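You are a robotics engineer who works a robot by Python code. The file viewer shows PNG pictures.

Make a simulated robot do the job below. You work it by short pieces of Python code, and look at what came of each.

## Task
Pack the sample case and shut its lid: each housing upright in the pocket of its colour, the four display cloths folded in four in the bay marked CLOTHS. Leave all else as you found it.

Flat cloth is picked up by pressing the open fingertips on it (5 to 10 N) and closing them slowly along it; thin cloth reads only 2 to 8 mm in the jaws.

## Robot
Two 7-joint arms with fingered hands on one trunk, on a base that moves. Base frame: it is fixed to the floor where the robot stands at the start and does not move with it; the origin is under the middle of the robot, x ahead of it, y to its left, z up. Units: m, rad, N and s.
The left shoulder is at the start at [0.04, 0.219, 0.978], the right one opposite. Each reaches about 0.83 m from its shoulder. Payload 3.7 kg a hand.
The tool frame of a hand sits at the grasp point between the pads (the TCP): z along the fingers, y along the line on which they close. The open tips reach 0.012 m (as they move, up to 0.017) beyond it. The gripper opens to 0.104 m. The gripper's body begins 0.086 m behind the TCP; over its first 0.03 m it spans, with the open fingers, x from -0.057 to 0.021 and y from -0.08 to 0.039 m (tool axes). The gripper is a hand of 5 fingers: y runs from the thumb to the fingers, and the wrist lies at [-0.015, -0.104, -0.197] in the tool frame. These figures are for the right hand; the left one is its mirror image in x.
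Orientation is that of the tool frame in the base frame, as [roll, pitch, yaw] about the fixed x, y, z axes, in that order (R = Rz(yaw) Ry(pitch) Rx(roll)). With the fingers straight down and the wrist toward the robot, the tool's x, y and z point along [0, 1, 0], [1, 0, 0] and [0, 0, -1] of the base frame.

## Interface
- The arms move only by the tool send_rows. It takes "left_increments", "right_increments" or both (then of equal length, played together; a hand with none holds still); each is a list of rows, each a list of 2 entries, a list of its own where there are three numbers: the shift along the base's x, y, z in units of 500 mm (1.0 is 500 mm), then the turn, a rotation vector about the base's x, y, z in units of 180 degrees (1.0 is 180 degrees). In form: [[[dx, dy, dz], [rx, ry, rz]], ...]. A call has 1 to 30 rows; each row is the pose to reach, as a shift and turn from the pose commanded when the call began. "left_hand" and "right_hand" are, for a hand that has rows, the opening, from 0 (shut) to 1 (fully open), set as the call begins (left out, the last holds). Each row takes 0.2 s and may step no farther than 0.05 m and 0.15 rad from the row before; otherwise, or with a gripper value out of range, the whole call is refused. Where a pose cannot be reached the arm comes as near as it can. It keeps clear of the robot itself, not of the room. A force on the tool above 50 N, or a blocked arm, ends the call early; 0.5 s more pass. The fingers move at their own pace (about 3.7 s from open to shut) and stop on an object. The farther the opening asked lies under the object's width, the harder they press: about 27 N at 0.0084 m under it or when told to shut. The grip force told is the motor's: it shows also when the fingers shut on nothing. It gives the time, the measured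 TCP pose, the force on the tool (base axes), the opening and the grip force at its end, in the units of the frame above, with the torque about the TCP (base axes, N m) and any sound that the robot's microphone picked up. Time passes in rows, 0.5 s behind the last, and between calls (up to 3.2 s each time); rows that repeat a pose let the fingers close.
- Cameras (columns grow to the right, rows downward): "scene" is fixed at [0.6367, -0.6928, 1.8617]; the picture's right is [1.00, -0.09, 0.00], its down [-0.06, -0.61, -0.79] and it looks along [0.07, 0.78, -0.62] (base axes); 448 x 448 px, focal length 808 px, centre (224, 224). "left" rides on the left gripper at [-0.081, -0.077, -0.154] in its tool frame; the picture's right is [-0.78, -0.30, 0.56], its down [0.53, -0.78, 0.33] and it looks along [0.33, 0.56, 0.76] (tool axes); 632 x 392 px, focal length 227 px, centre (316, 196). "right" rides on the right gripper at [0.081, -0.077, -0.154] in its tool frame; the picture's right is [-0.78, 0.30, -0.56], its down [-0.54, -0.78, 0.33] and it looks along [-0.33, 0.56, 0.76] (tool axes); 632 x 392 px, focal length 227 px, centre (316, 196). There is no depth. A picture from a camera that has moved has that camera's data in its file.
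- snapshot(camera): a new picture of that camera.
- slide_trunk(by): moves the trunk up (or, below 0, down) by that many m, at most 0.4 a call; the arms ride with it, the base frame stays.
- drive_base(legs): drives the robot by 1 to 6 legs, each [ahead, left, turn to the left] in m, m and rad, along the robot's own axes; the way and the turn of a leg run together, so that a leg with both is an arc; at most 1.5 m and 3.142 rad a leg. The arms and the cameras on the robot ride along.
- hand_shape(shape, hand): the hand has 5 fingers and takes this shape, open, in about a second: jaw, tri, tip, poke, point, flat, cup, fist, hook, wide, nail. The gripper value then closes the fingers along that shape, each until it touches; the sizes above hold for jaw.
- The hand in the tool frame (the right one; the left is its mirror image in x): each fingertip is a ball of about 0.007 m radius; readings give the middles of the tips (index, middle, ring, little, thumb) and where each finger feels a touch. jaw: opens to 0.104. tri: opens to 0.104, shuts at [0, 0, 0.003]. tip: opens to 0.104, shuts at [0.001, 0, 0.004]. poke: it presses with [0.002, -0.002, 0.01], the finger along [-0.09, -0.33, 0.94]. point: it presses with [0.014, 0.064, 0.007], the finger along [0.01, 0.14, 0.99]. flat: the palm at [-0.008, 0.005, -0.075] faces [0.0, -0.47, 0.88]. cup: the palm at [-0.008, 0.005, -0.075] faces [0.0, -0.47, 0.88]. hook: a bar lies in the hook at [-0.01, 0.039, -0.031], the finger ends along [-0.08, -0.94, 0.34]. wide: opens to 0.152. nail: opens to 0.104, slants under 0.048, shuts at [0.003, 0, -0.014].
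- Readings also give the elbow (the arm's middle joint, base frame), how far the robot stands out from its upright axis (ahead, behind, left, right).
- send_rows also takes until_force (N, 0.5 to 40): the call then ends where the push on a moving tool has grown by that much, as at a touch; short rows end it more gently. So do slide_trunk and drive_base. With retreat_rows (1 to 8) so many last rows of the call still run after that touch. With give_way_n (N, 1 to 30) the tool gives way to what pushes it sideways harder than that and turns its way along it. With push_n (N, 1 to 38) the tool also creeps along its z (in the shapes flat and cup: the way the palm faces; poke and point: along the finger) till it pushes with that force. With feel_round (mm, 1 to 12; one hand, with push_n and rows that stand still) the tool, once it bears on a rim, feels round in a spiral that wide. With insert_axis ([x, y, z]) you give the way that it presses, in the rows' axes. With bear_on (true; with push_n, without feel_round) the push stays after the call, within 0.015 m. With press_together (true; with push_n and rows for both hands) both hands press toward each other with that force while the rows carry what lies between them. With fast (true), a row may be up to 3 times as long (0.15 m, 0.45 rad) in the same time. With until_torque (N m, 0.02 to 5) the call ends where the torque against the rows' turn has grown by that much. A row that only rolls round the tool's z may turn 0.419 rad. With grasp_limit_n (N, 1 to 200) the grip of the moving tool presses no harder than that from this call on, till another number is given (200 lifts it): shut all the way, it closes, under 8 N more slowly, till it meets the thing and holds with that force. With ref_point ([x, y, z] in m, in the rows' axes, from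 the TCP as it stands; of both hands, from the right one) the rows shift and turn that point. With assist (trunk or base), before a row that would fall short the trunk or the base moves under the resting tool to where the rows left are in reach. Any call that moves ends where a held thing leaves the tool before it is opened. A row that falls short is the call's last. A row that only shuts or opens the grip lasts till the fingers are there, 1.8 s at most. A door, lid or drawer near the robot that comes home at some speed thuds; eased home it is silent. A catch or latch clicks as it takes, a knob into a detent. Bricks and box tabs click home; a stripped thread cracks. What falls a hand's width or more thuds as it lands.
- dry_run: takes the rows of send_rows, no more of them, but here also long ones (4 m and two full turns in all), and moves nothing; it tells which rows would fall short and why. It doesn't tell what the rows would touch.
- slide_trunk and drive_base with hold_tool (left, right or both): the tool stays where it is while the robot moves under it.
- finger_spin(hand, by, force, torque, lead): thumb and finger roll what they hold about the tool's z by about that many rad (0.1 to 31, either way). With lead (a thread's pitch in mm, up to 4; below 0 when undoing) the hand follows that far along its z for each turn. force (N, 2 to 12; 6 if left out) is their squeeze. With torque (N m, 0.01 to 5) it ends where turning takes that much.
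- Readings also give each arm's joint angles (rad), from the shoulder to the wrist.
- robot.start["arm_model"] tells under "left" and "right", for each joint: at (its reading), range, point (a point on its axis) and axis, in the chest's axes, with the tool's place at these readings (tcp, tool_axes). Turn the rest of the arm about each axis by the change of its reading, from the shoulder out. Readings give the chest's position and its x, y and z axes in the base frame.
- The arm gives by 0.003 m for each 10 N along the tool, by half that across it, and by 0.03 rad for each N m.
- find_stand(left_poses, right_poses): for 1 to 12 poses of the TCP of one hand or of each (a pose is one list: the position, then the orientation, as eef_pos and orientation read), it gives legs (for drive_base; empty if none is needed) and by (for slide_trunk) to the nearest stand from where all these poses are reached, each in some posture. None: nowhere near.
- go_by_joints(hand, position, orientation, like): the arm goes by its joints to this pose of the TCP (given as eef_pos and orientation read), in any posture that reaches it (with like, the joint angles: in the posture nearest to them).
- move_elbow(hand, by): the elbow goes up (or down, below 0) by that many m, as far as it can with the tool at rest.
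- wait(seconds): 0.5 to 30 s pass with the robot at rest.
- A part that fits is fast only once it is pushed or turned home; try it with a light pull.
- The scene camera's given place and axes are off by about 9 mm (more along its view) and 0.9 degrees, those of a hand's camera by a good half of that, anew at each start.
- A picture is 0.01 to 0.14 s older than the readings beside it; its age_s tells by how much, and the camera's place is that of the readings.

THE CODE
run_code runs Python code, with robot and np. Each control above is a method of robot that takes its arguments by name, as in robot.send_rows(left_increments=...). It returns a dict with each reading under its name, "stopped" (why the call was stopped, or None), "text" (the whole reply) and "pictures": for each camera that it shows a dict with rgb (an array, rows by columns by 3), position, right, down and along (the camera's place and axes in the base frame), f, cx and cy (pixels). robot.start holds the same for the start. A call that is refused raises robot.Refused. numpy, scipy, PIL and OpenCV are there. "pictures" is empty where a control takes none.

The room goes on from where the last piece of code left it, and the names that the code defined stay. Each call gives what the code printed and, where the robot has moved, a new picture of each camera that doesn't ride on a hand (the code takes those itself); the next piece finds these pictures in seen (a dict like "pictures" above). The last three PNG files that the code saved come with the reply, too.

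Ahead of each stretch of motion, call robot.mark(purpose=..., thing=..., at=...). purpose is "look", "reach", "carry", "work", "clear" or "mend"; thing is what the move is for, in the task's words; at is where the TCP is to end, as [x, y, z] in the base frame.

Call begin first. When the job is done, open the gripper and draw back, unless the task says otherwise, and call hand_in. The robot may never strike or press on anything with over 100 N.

Request:
begin()

```text
The code runs in /workdir/runs/start0.
time_s: 0.0
left_eef_pos: [0.4575, 0.3419, 1.1702]
left_orientation: [-3.14, 0.005, 1.569]
left_contact_force: [0.0, 0.0, 0.0]
left_wrist_torque: [0.0, 0.0, 0.0]
left_finger_gap: 0.1036
left_gripper_force: 0.0
left_shape: jaw
left_fingertips: [[-0.0065, 0.0574, 0.0026], [0.0108, 0.0592, 0.0029], [0.0284, 0.0594, 0.0001], [0.043, 0.0567, -0.019], [0.0, -0.059, 0.0017]]
left_joint angles: [2.606, 0.853, -1.81, 1.248, 1.796, -1.705, 0.38]
left_elbow: [0.1579, 0.446, 1.168]
right_eef_pos: [0.4692, -0.1141, 1.1319]
right_orientation: [-3.135, -0.002, 1.566]
right_contact_force: [0.0, 0.0, 0.0]
right_wrist_torque: [0.0, 0.0, 0.0]
right_finger_gap: 0.1036
right_gripper_force: 0.1
right_shape: jaw
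right_fingertips: [[0.006, 0.0586, 0.0029], [-0.0111, 0.0593, 0.0033], [-0.0276, 0.0593, -0.0001], [-0.0437, 0.0575, -0.0192], [0.0005, -0.0596, 0.002]]
right_joint angles: [2.36, 0.497, -1.513, 1.429, -1.459, 1.717, -2.192]
right_elbow: [0.2421, -0.353, 1.1841]
trunk travel left (down, up): [-0.215, 0.256]
robot x, y, heading: [0.0002, -0.001, -0.0]
stands out: [0.54, 0.43, 0.52, 0.42]
chest position: [0.0011, 0.0009, 0.9775]
chest axes: [[1.0, 0.0, -0.0009], [0.0, 1.0, -0.0009], [0.0009, 0.0009, 1.0]]
at 0 s; pictures: scene
```

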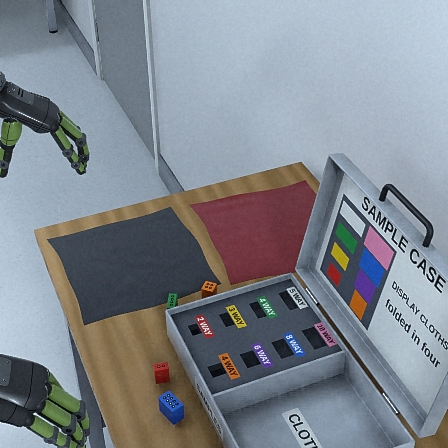

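```python
from PIL import Image
import os, json
print(os.getcwd())
print(robot.start.keys())
print(robot.start['arm_model'])
def save(p,name,scale=1):
    im=Image.fromarray(p['rgb'])
    if scale!=1: im=im.resize((int(im.width*scale),int(im.height*scale)),Image.LANCZOS)
    im.save(name)
P={}
for c in ['scene','left','right']:
    r=robot.snapshot(camera=c)
    P[c]=r['pictures'][c]
    print(c,{k:v for k,v in P[c].items() if k!='rgb'})
    save(P[c],c+'0.png',2.5 if c=='scene' else 2)
```

```text
/workdir/runs/start0
dict_keys(['stopped', 'text', 'time_s', 'left_eef_pos', 'left_orientation', 'left_contact_force', 'left_wrist_torque', 'left_finger_gap', 'left_gripper_force', 'left_shape', 'left_fingertips', 'left_joint angles', 'left_elbow', 'right_eef_pos', 'right_orientation', 'right_contact_force', 'right_wrist_torque', 'right_finger_gap', 'right_gripper_force', 'right_shape', 'right_fingertips', 'right_joint angles', 'right_elbow', 'trunk travel left (down, up)', 'robot x, y, heading', 'stands out', 'chest position', 'chest axes', 'pictures', 'arm_model'])
{'left': {'at': [2.60578, 0.85416, -1.81078, 1.24808, 1.79664, -1.70501, 0.37978], 'range': [[-1.15192, 2.96706], [-0.40143, 2.56563], [-2.56563, 2.56563], [0.03491, 2.51327], [-2.86234, 2.86234], [-2.00713, 2.00713], [-3.00197, 3.00197]], 'point': [[0.0391, 0.1497, 0.0008], [0.0391, 0.2182, 0.0008], [0.0709, 0.2899, 0.0547], [0.1568, 0.4445, 0.1905], [0.2208, 0.4285, 0.26], [0.351, 0.3555, 0.3917], [0.3841, 0.3553, 0.3478]], 'axis': [[0.0, -1.0, -0.0009], [-0.8604, -0.0005, 0.5097], [-0.3348, -0.7535, -0.5659], [0.7444, 0.1567, -0.6491], [-0.6541, 0.3666, -0.6617], [-0.2976, -0.9289, -0.2205], [-0.6017, 0.0032, 0.7987]], 'slides': [False, False, False, False, False, False, False], 'tcp': [0.4554, 0.3398, 0.1945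], 'tool_axes': [[0.0016, 1.0, -0.0028], [1.0, -0.0016, -0.0001], [-0.0001, -0.0028, -1.0]]}, 'right': {'at': [2.35934, 0.49777, -1.51268, 1.42925, -1.45875, 1.71705, -2.19266], 'range': [[-1.15192, 2.96706], [-0.40143, 2.56563], [-2.56563, 2.56563], [0.03491, 2.51327], [-2.86234, 2.86234], [-2.00713, 2.00713], [-3.00197, 3.00197]], 'point': [[0.0391, -0.1515, 0.0005], [0.0391, -0.22, 0.0004], [0.098, -0.2655, 0.0597], [0.2412, -0.3541, 0.2058], [0.2882, -0.291, 0.2606], [0.3636, -0.1316, 0.353], [0.3964, -0.1316, 0.3089]], 'axis': [[0.0, -1.0, -0.0009], [0.71, 0.0007, -0.7042], [0.6187, -0.478, 0.6234], [-0.7283, -0.0516, 0.6833], [0.3788, 0.8006, 0.4642], [-0.6489, 0.5874, -0.4836], [0.5977, 0.0002, -0.8017]], 'slides': [False, False, False, False, False, False, False], 'tcp': [0.4671, -0.1164, 0.1553], 'tool_axes': [[0.0048, 1.0, 0.0038], [1.0, -0.0048, -0.0052], [-0.0052, 0.0038, -1.0]]}}
scene {'position': array([ 0.6367, -0.6928,  1.8617]), 'right': array([ 0.9958, -0.091 ,  0.    ]), 'down': array([-0.0561, -0.6138, -0.7874]), 'along': array([ 0.0717,  0.7842, -0.6164]), 'f': 807.7, 'cx': 224.0, 'cy': 224.0, 'age_s': 0.048}
left {'position': array([0.3812, 0.2613, 1.3251]), 'right': array([-0.2991, -0.7779, -0.5526]), 'down': array([-0.7761,  0.5352, -0.3334]), 'along': array([ 0.5551,  0.3292, -0.7639]), 'f': 226.8, 'cx': 316.0, 'cy': 196.0, 'age_s': 0.026}
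right {'position': array([ 0.3942, -0.0337,  1.2862]), 'right': array([ 0.2956, -0.7789,  0.5531]), 'down': array([-0.7824, -0.5297, -0.3277]), 'along': array([ 0.5482, -0.3359, -0.766 ]), 'f': 226.8, 'cx': 316.0, 'cy': 196.0, 'age_s': 0.031}
at 0 s; pictures: scene0.png, left0.png, right0.png
```

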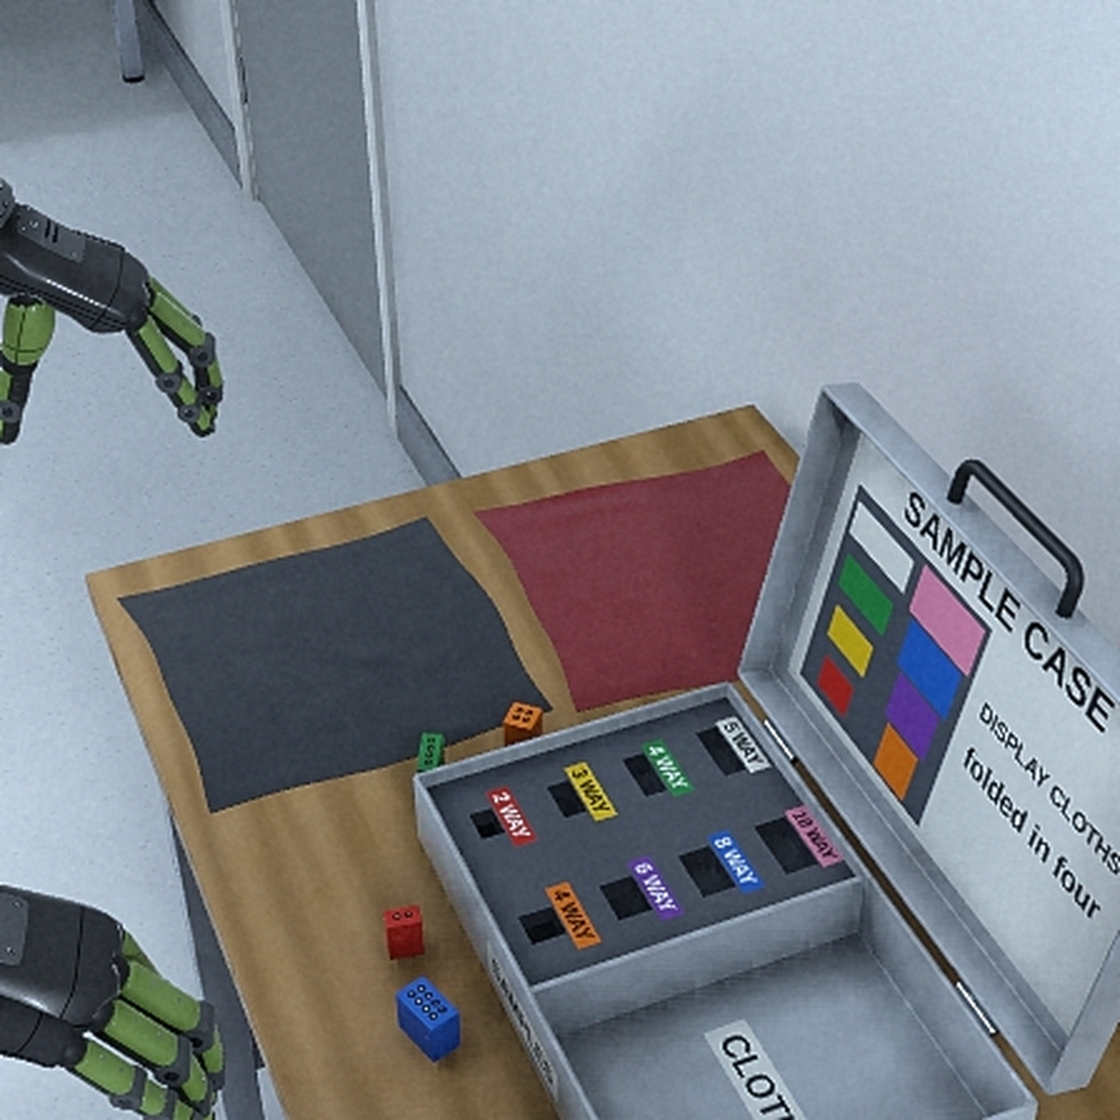

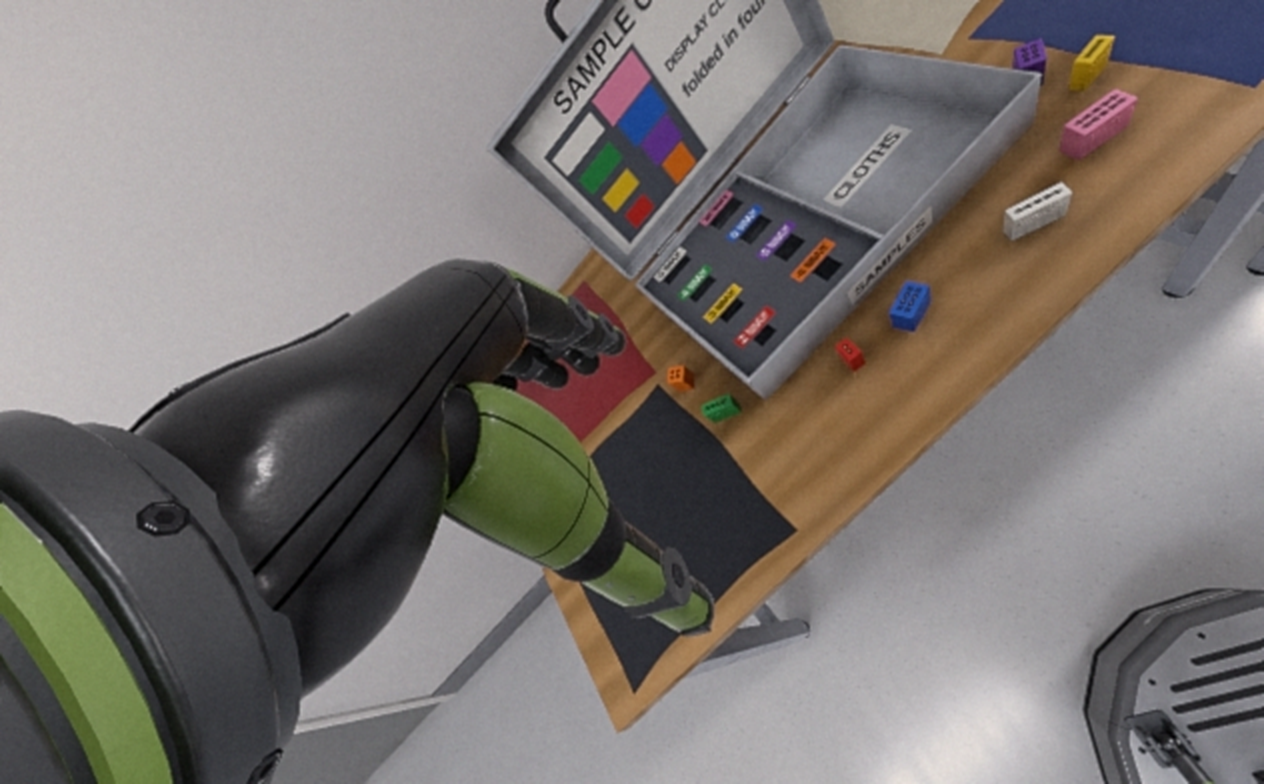

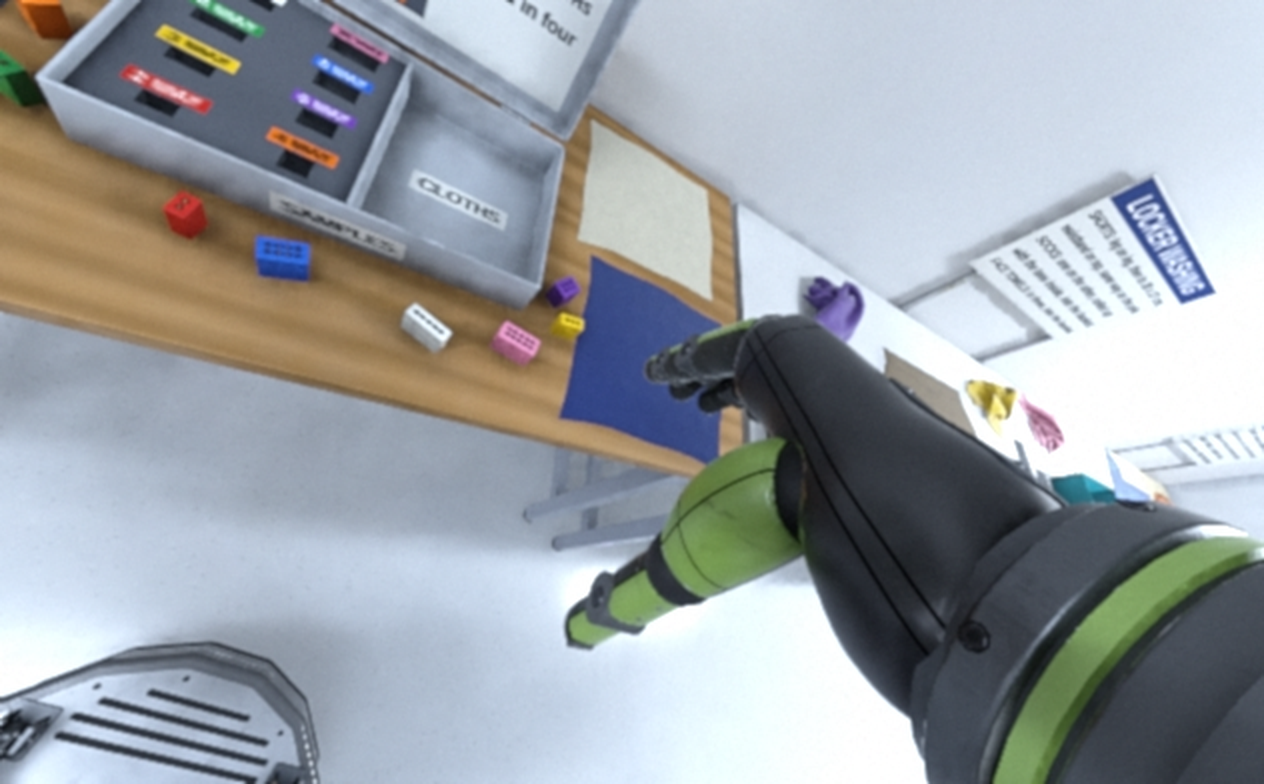

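```python
import cv2
from scipy.spatial.transform import Rotation as Rot
from PIL import ImageDraw
def ray(p,u,v):
    d=p['along']+p['right']*(u-p['cx'])/p['f']+p['down']*(v-p['cy'])/p['f']
    return d/np.linalg.norm(d)
def onz(p,u,v,z):
    d=ray(p,u,v); t=(z-p['position'][2])/d[2]
    return p['position']+t*d
def proj(p,X):
    d=np.asarray(X)-p['position']
    a=d@p['along']
    return np.stack([p['cx']+p['f']*(d@p['right'])/a,p['cy']+p['f']*(d@p['down'])/a],-1)
def tri(obs):
    A=np.zeros((3,3));b=np.zeros(3)
    for p,u,v in obs:
        d=ray(p,u,v);M=np.eye(3)-np.outer(d,d);A+=M;b+=M@p['position']
    X=np.linalg.solve(A,b)
    return X,[np.round(proj(p,X)-[u,v],1) for p,u,v in obs]
def crop(p,box,s,name,grid=10,pts=None,gamma=1.0):
    x0,y0,x1,y1=box
    a=p['rgb']
    if gamma!=1: a=(255*(a/255.)**gamma).astype(np.uint8)
    im=Image.fromarray(a).crop(box).resize((int((x1-x0)*s),int((y1-y0)*s)),Image.BICUBIC)
    d=ImageDraw.Draw(im)
    if grid:
        for x in range((x0//grid+1)*grid,x1,grid):
            d.line([((x-x0)*s,0),((x-x0)*s,8)],fill=(255,255,0)); d.text(((x-x0)*s+2,8),str(x),fill=(255,0,0))
        for y in range((y0//grid+1)*grid,y1,grid):
            d.line([(0,(y-y0)*s),(8,(y-y0)*s)],fill=(255,255,0)); d.text((10,(y-y0)*s-5),str(y),fill=(255,0,0))
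    if pts is not None:
        for q in pts:
            u,v=(q[0]-x0)*s,(q[1]-y0)*s
            d.line([(u-4,v),(u+4,v)],fill=(0,255,0)); d.line([(u,v-4),(u,v+4)],fill=(0,255,0))
    im.save(name)
crop(P['scene'],(140,250,360,448),5,'a.png',grid=20)
crop(P['left'],(300,0,632,230),4,'b.png',grid=20)
crop(P['right'],(0,0,380,250),4,'c.png',grid=20)
```

```text
at 0 s; pictures: a.png, b.png, c.png
```

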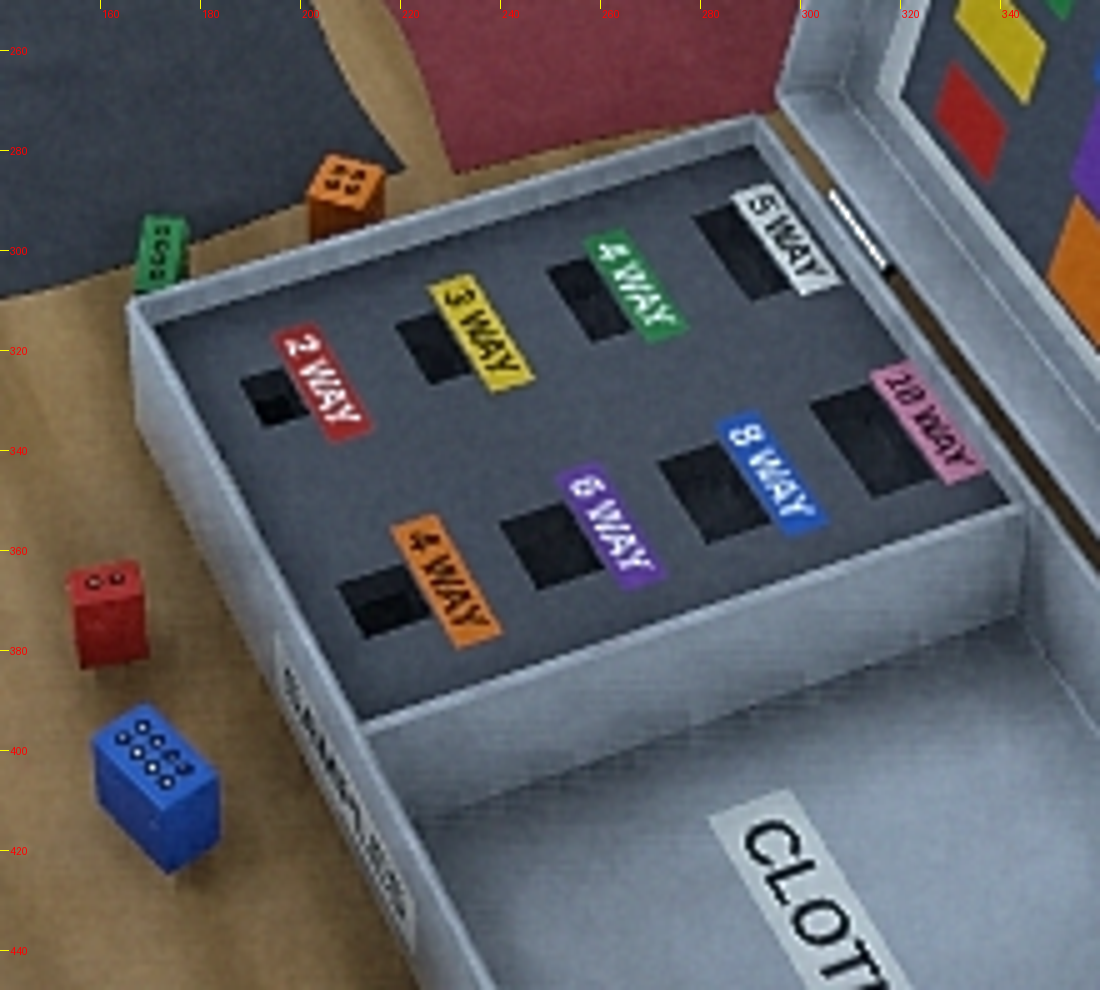

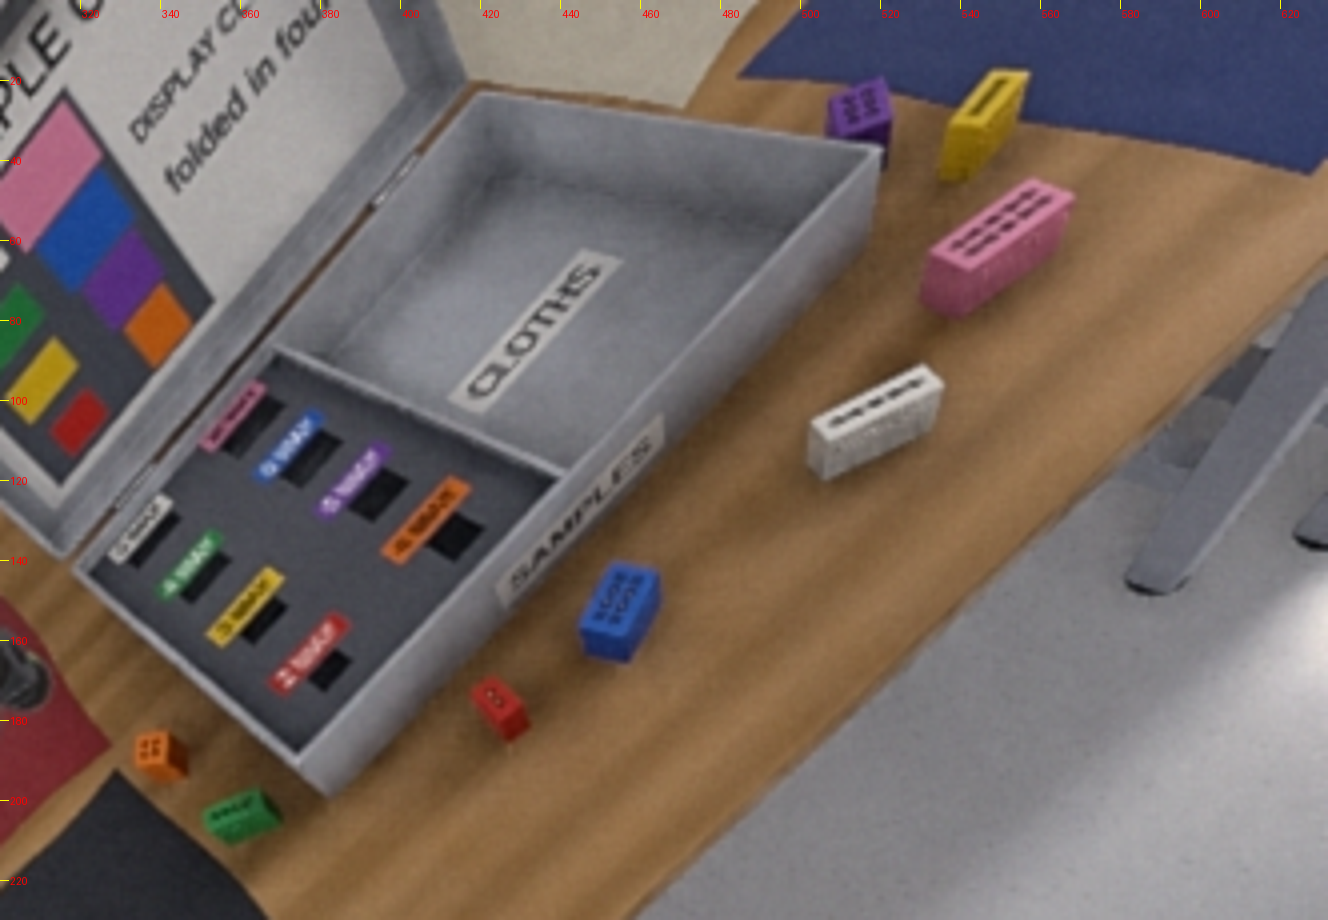

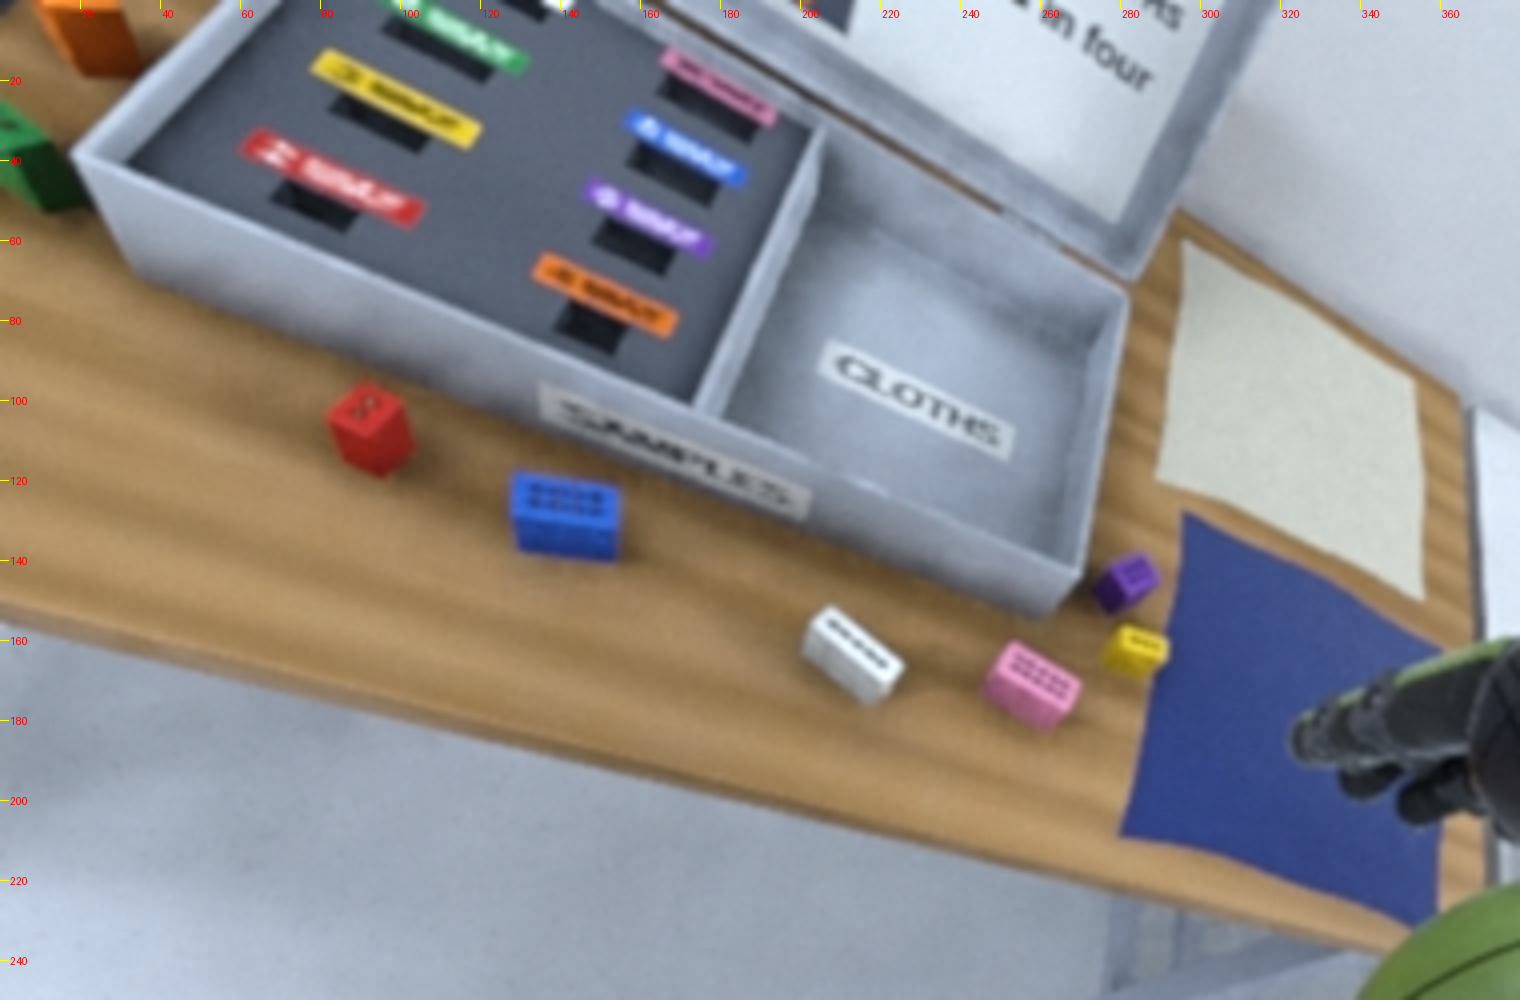

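```python
def avg_snap(c,n=6):
    acc=None
    for i in range(n):
        p=robot.snapshot(camera=c)['pictures'][c]
        acc=p['rgb'].astype(float) if acc is None else acc+p['rgb']
    p=dict(p);p['rgb']=(acc/n).round().astype(np.uint8);return p
P0={c:avg_snap(c) for c in ['scene','left','right']}
S=lambda u,v:(P0['scene'],140+u/5,250+v/5)
L=lambda u,v:(P0['left'],300+u/4,v/4)
R=lambda u,v:(P0['right'],u/4,v/4)
ob={'red':[S(322,382),L(309,654),R(332,178)],
'yellow':[S(481,333),L(245,607),R(395,99)],
'green':[S(637,286),L(191,567)],
'white':[S(786,240),L(141,529)],
'orange':[S(445,581),L(426,520),R(605,295)],
'purple':[S(611,527),L(354,481),R(649,217)],
'blue':[S(771,474),L(290,446),R(685,149)],
'pink':[S(930,423),L(232,415),R(718,87)],
'FL':[S(130,300),L(297,768),R(72,152)],
'BL':[S(762,112),L(72,570)],
'FR':[L(881,147),R(1081,573)],
'BR':[L(480,93),R(1129,295)],
'hred':[S(105,580),L(495,694),R(365,407)],
'hblue':[S(155,755),L(620,596),R(566,497)],
'hor':[S(346,180),L(152,748)],
'hwhite':[L(876,402),R(857,642)],
'hpink':[L(1000,218),R(1040,673)],
'hyel':[L(990,97),R(1142,640)],
'hpur':[L(858,104),R(1135,572)],
'bluecorner':[L(738,76),R(1184,511)],
'bluecorner2':[L(1311,173),R(1118,835)],
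'beigec':[L(686,108),R(1156,478)],
'blackc':[S(404,168),L(117,769)],
'redc':[S(453,174),L(110,745)],
}
for k,o in ob.items():
    X,e=tri(o);print(k,X.round(4),e)
```

```text
red [0.6908 0.2839 0.8651] [array([-0.9,  3.9]), array([0.3, 0.5]), array([-2.3, -5.6])]
yellow [0.747  0.3014 0.8649] [array([-1. ,  4.4]), array([0.2, 0.7]), array([-1.8, -6.1])]
green [0.8031 0.3189 0.8712] [array([-1.4,  2.1]), array([-1.6, -0.7])]
white [0.8586 0.3352 0.8729] [array([-1.3,  2.2]), array([-1.5, -0.6])]
orange [0.7229 0.1912 0.8649] [array([-1.7,  3.7]), array([-0.1,  0.7]), array([-0.3, -4.2])]
purple [0.7793 0.2082 0.865 ] [array([-1.8,  4.4]), array([-0.4,  0.6]), array([-0.4, -4.3])]
blue [0.8351 0.2255 0.8651] [array([-1.9,  4.9]), array([-0.4,  0.9]), array([ 0. , -4.9])]
pink [0.8923 0.2434 0.8645] [array([-2. ,  5.3]), array([-0.4,  1.2]), array([ 0.4, -5.3])]
FL [0.6278 0.3207 0.8737] [array([-0.2,  4. ]), array([ 0.3, -0.1]), array([-5.7, -6.3])]
BL [0.8581 0.3904 0.8838] [array([-1.3,  2.6]), array([-1.7, -0.7])]
FR [ 0.7389 -0.0622  0.8784] [array([0.7, 1.3]), array([ 0.7, -1. ])]
BR [0.9697 0.0066 0.8743] [array([0.8, 1.7]), array([ 1. , -1.4])]
hred [0.6139 0.2159 0.8503] [array([-0.8,  3.2]), array([0.7, 0.4]), array([-2.1, -4.5])]
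hblue [0.6262 0.1428 0.85  ] [array([-1.7,  2.7]), array([-0.2,  0.1]), array([-0.5, -2.8])]
hor [0.7074 0.3982 0.8588] [array([-1. ,  1.4]), array([-1.1, -0.5])]
hwhite [0.6401 0.0101 0.85  ] [array([0.6, 0.8]), array([ 0.6, -0.8])]
hpink [ 0.6816 -0.0731  0.8571] [array([0.9, 1.3]), array([ 0.7, -1. ])]
hyel [ 0.74   -0.1137  0.8598] [array([0.7, 1.3]), array([ 0.7, -0.9])]
hpur [ 0.7876 -0.0912  0.8547] [array([1.1, 2.1]), array([ 1.1, -1.5])]
bluecorner [ 0.8937 -0.1045  0.8199] [array([0.8, 1.7]), array([ 0.9, -1.2])]
bluecorner2 [ 0.6355 -0.1602  0.8271] [array([0.4, 0.6]), array([ 0.3, -0.4])]
beigec [ 0.8978 -0.0755  0.823 ] [array([0.6, 1.3]), array([ 0.7, -0.9])]
blackc [0.7318 0.4371 0.8269] [array([-1.1,  1.6]), array([-1.2, -0.5])]
redc [0.751  0.4339 0.8267] [array([-0.6,  1. ]), array([-0.7, -0.3])]
at 0 s; pictures: none, as the robot has not moved
```

```python
from scipy.optimize import least_squares
def camR(p): 
    M=np.stack([p['right'],p['down'],p['along']],1)
    u,s,vt=np.linalg.svd(M);return u@vt
def corr(p,x):
    q=dict(p);Rm=camR(p)
    q['position']=p['position']+Rm@x[:3]
    R2=Rm@Rot.from_rotvec(x[3:6]).as_matrix()
    q['right'],q['down'],q['along']=R2[:,0],R2[:,1],R2[:,2]
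    return q
S2=lambda u,v:(P0['scene'],u/2.5,v/2.5)
L2=lambda u,v:(P0['left'],u/2,v/2)
R2=lambda u,v:(P0['right'],u/2,v/2)
ob.update({'tabFL':[S2(85,576),L2(620,731)],'blkFL':[S2(118,598),L2(635,692)],'blkFR':[S2(211,812),L2(796,531)],
 'lidTL':[S2(826,387),L2(494,150)]})
names=list(ob)
cams=['scene','left','right']
cid={id(P0[c]):i for i,c in enumerate(cams)}
X0=np.array([tri(ob[k])[0] for k in names])
labs=['red','yellow','green','white','orange','purple','blue','pink']
def res(x):
    cs=[corr(P0[c],x[6*i:6*i+6]) for i,c in enumerate(cams)]
    X=x[18:].reshape(-1,3);r=[]
    for k,Xk in zip(names,X):
        for p,u,v in ob[k]:
            r+=list((proj(cs[cid[id(p)]],Xk)-[u,v])/0.4)
    r+=list(x[0:3]/[0.006,0.006,0.012])+list(x[3:6]/0.01)
    for i in (1,2): r+=list(x[6*i:6*i+3]/0.004)+list(x[6*i+3:6*i+6]/0.006)
    D=dict(zip(names,X))
    for grp in (labs,['FL','BL','FR','BR'],['bluecorner','bluecorner2','beigec','blackc','redc','blkFL','blkFR']):
        z=np.array([D[k][2] for k in grp]);r+=list((z-z.mean())/0.0007)
    return np.array(r)
sol=least_squares(res,np.r_[np.zeros(18),X0.ravel()],loss='soft_l1')
print(sol.x[:18].reshape(3,6).round(4),sol.cost)
D=dict(zip(names,sol.x[18:].reshape(-1,3)))
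C0={c:corr(P0[c],sol.x[6*i:6*i+6]) for i,c in enumerate(cams)}
for k in names: print(k,D[k].round(4),[np.round(proj(C0[cams[cid[id(p)]]],D[k])-[u,v],1) for p,u,v in ob[k]])
d=D['FL']-D['FR']+D['BL']-D['BR'];print(np.degrees(np.arctan2(-d[0],d[1])),np.linalg.norm(d)/2)
d=D['BL']-D['FL']+D['BR']-D['FR'];print(np.degrees(np.arctan2(d[1],d[0])),np.linalg.norm(d)/2)
```

```text
[[ 0.0015  0.0021  0.0059 -0.0077  0.0049  0.0158]
 [ 0.0007  0.002   0.0051 -0.0042 -0.0039 -0.0015]
 [ 0.0055 -0.0002 -0.0065 -0.0002 -0.0009  0.0027]] 18.974809036937867
red [0.6979 0.2895 0.8522] [array([-0. , -0.1]), array([0.1, 0.1]), array([ 0.1, -0. ])]
yellow [0.7552 0.307  0.8521] [array([-0. , -0.2]), array([0.2, 0.2]), array([ 0.1, -0.1])]
green [0.8124 0.3237 0.852 ] [array([-0.1, -0. ]), array([-0.1, -0.3])]
white [0.8691 0.3407 0.8522] [array([ 0. , -0.1]), array([0.1, 0. ])]
orange [0.7303 0.1947 0.8523] [array([ 0., -0.]), array([0.1, 0.2]), array([ 0.1, -0. ])]
purple [0.7876 0.2116 0.8524] [array([0.1, 0. ]), array([-0.1, -0.1]), array([-0.2,  0.3])]
blue [0.8443 0.229  0.8524] [array([0.1, 0. ]), array([0. , 0.2]), array([-0.,  0.])]
pink [0.902  0.2466 0.8521] [array([-0. , -0.1]), array([0.3, 0.4]), array([ 0.3, -0.2])]
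FL [0.6342 0.3267 0.8619] [array([0.1, 0.1]), array([-0.1, -0.8]), array([-0.2,  0.2])]
BL [0.8698 0.3979 0.862 ] [array([0. , 0.1]), array([-0.1,  0.1])]
FR [ 0.7534 -0.0655  0.8619] [array([-0.1, -0.2]), array([-0.1,  0.3])]
BR [0.9883 0.0069 0.8618] [array([-0. , -0.3]), array([-0.3,  0. ])]
hred [0.6194 0.2205 0.8373] [array([0.1, 0.2]), array([0.3, 0.2]), array([-0. , -0.6])]
hblue [0.6317 0.1459 0.8372] [array([-0.2,  0. ]), array([-0.3, -0.1]), array([0.1, 0.1])]
hor [0.7166 0.4067 0.8364] [array([-0.,  0.]), array([-0., -0.])]
hwhite [0.6484 0.0107 0.8365] [array([-0., -0.]), array([-0.,  0.])]
hpink [ 0.6942 -0.0768  0.8395] [array([0.1, 0.2]), array([ 0.1, -0.2])]
hyel [ 0.7563 -0.1201  0.8404] [array([-0., -0.]), array([-0. ,  0.1])]
hpur [ 0.805  -0.0959  0.8369] [array([0.2, 0.4]), array([ 0.3, -0.6])]
bluecorner [ 0.914  -0.1091  0.8018] [array([ 0.1, -0. ]), array([-0.1, -0.3])]
bluecorner2 [ 0.6492 -0.171   0.802 ] [array([-0.1,  0. ]), array([0.1, 0.2])]
beigec [ 0.9207 -0.0804  0.802 ] [array([-0.3, -0.1]), array([-0. ,  0.6])]
blackc [0.742  0.4476 0.802 ] [array([0. , 0.1]), array([-0.1,  0.1])]
redc [0.7607 0.443  0.802 ] [array([ 0.2, -0.2]), array([0.8, 0.3])]
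tabFL [0.3713 0.6565 0.8005] [array([-0.,  0.]), array([-0., -0.])]
blkFL [0.4011 0.622  0.802 ] [array([0. , 0.1]), array([-0.1,  0. ])]
blkFR [0.484  0.3683 0.8015] [array([-0.3, -0.3]), array([ 0.1, -0.4])]
lidTL [0.9254 0.4114 1.1067] [array([-0. ,  0.3]), array([-0.5, -0.1])]
16.88035773404435 0.40925031382030447
16.976908984669294 0.24598529928781654
at 0 s; pictures: none, as the robot has not moved
```

```python
YAW=np.radians(16.92)
A=np.array([np.cos(YAW),np.sin(YAW),0]);B=np.array([-np.sin(YAW),np.cos(YAW),0]);Z=np.array([0,0,1.])
O=np.array([0.6342,0.3267,0])
def W(a,b,z): return O+a*A+b*B+z*Z
def T(X): d=np.asarray(X)-O; return np.stack([d@A,d@B,d@Z],-1)
def topview(p,z,arange,brange,ppm,name=None,grid=0.05,pts=None,polys=None,gamma=1.0):
    a0,a1=arange;b0,b1=brange
    h=int(round((a1-a0)*ppm));w=int(round((b1-b0)*ppm))
    aa=a1-(np.arange(h)+.5)/ppm;bb=b1-(np.arange(w)+.5)/ppm
    X=O+aa[:,None,None]*A+bb[None,:,None]*B+z*Z
    uv=proj(p,X)-0.5
    bad=((X-p['position'])@p['along'])<0.02
    uv[bad]=-100
    img=cv2.remap(p['rgb'],uv[...,0].astype(np.float32),uv[...,1].astype(np.float32),cv2.INTER_CUBIC)
    if gamma!=1: img=(255*(img/255.)**gamma).astype(np.uint8)
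    im=Image.fromarray(img);d=ImageDraw.Draw(im)
    px=lambda a,b:((b1-b)*ppm,(a1-a)*ppm)
    if grid:
        for a in np.arange(np.ceil(a0/grid),a1/grid)*grid:
            y=(a1-a)*ppm;d.line([(0,y),(8,y)],fill=(255,255,0));d.text((10,y-5),'%.2f'%a,fill=(255,255,0))
        for b in np.arange(np.ceil(b0/grid),b1/grid)*grid:
            x=(b1-b)*ppm;d.line([(x,0),(x,8)],fill=(255,255,0));d.text((x-10,10),'%.2f'%b,fill=(255,255,0))
    for q in (pts if pts is not None else []):
        x,y=px(q[0],q[1]);d.line([(x-5,y),(x+5,y)],fill=(0,255,0));d.line([(x,y-5),(x,y+5)],fill=(0,255,0))
    for pl in (polys or []):
        d.line([px(q[0],q[1]) for q in list(pl)+[pl[0]]],fill=(0,255,255))
    if name: im.save(name)
    return im
for k in names: print(k,T(D[k]).round(4))
ims=[topview(C0[c],0.801,(-0.25,0.5),(-0.9,0.5),1000,n) for c,n in zip(cams,['a.png','b.png','c.png'])]
```

```text
red [ 0.0502 -0.0541  0.8522]
yellow [ 0.11   -0.0541  0.8521]
green [ 0.1697 -0.0548  0.852 ]
white [ 0.2288 -0.055   0.8522]
orange [ 0.0535 -0.1542  0.8523]
purple [ 0.1133 -0.1547  0.8524]
blue [ 0.1725 -0.1546  0.8524]
pink [ 0.2329 -0.1545  0.8521]
FL [-0.     -0.      0.8619]
BL [ 2.462e-01 -4.000e-04  8.620e-01]
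FR [-1.000e-04 -4.099e-01  8.619e-01]
BR [ 0.2457 -0.4091  0.8618]
hred [-0.045  -0.0973  0.8373]
hblue [-0.055  -0.1723  0.8372]
hor [0.1021 0.0526 0.8364]
hwhite [-0.0784 -0.3065  0.8365]
hpink [-0.0601 -0.4035  0.8395]
hyel [-0.0132 -0.463   0.8404]
hpur [ 0.0404 -0.454   0.8369]
bluecorner [ 0.1409 -0.4984  0.8018]
bluecorner2 [-0.1305 -0.4805  0.802 ]
beigec [ 0.1556 -0.4729  0.802 ]
blackc [0.1383 0.0843 0.802 ]
redc [0.1549 0.0744 0.802 ]
tabFL [-0.1556  0.3921  0.8005]
blkFL [-0.137   0.3504  0.802 ]
blkFR [-0.1316  0.0835  0.8015]
lidTL [ 0.3033 -0.0037  1.1067]
at 0 s; pictures: a.png, b.png, c.png
```

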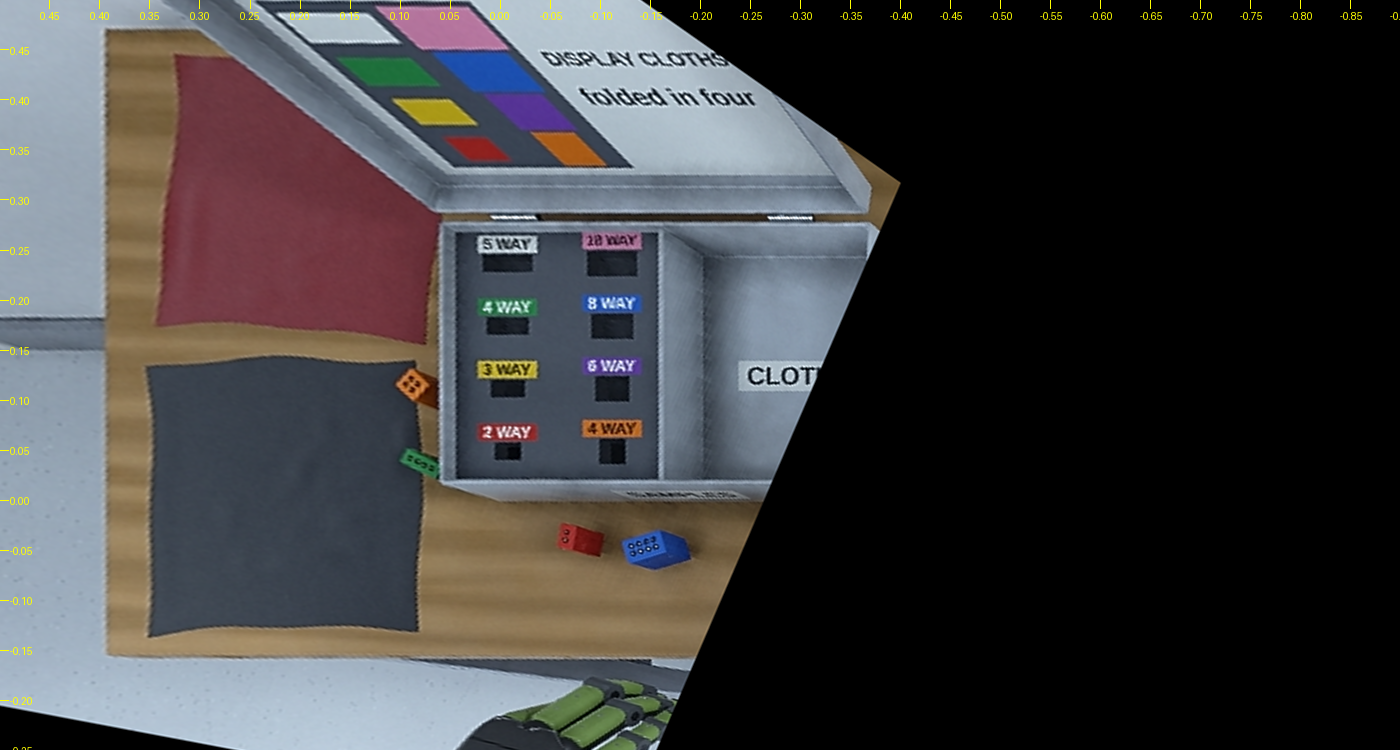

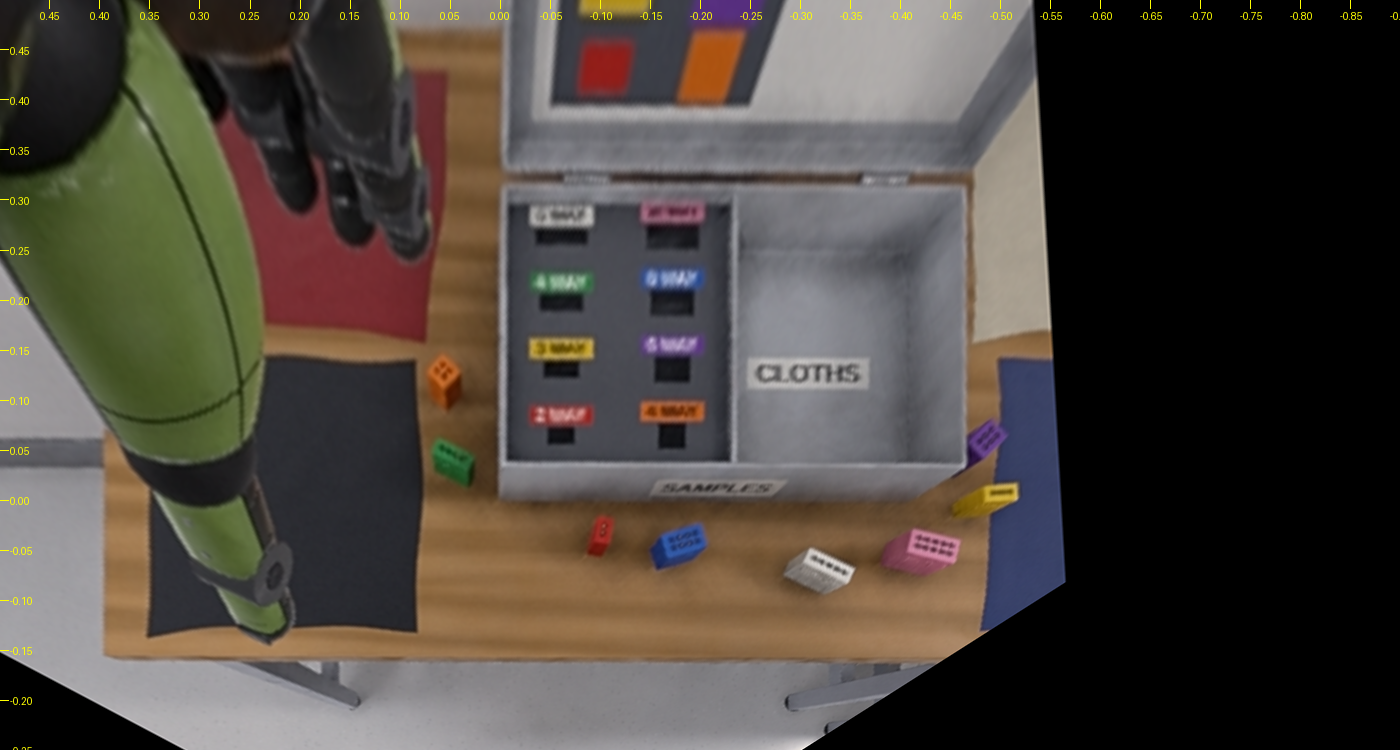

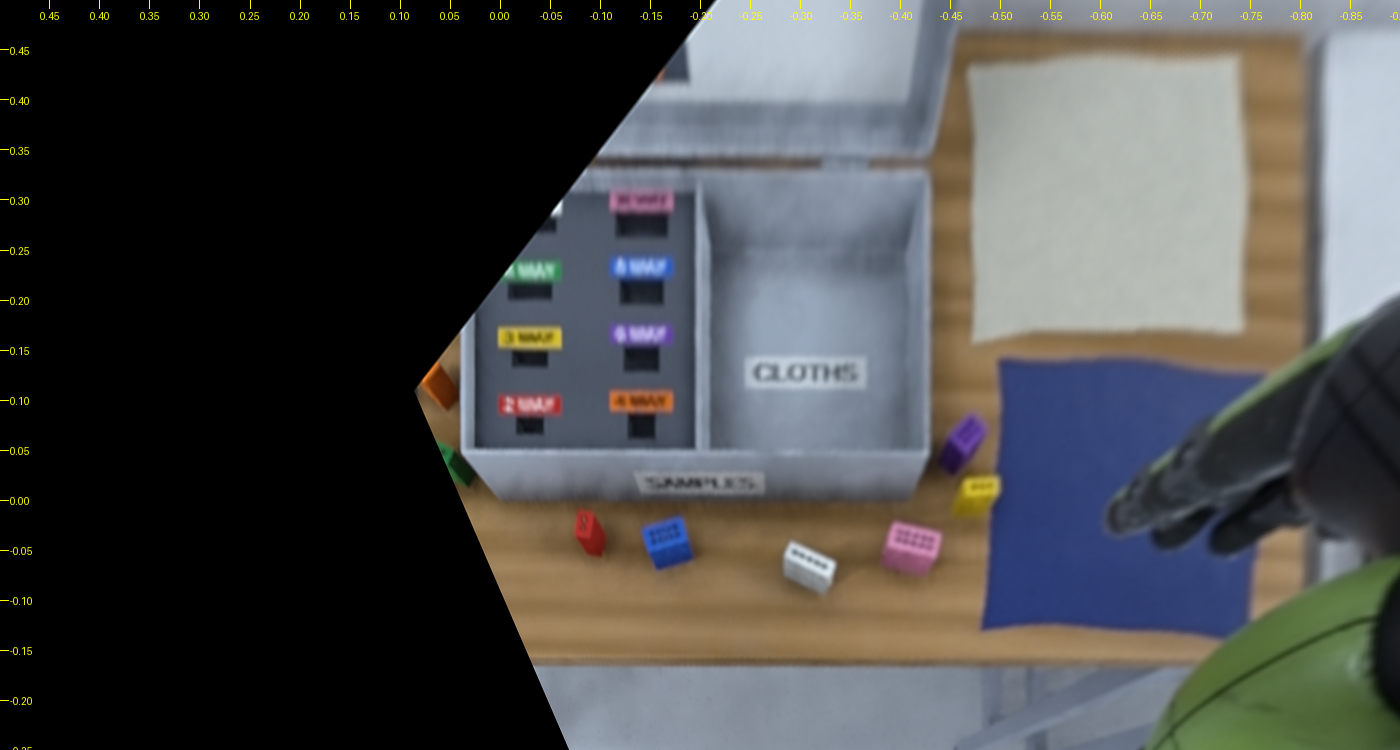

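```python
ims=[topview(C0[c],0.8518,(-0.01,0.26),(-0.22,0.01),2500,grid=0.02) for c in cams]
im=Image.new('RGB',(sum(i.width for i in ims),ims[0].height));x=0
for i in ims: im.paste(i,(x,0));x+=i.width
im.save('a.png')
ims=[topview(C0[c],0.8368,(-0.11,0.13),(-0.5,0.1),2500,grid=0.02) for c in cams]
im=Image.new('RGB',(ims[0].width,ims[0].height*2));im.paste(ims[1],(0,0));im.paste(ims[2],(0,ims[0].height));im.save('b.png')
topview(C0['scene'],0.8368,(-0.11,0.13),(-0.22,0.1),4000,'c.png',grid=0.02)
```

```text
at 0 s; pictures: a.png, b.png, c.png
```

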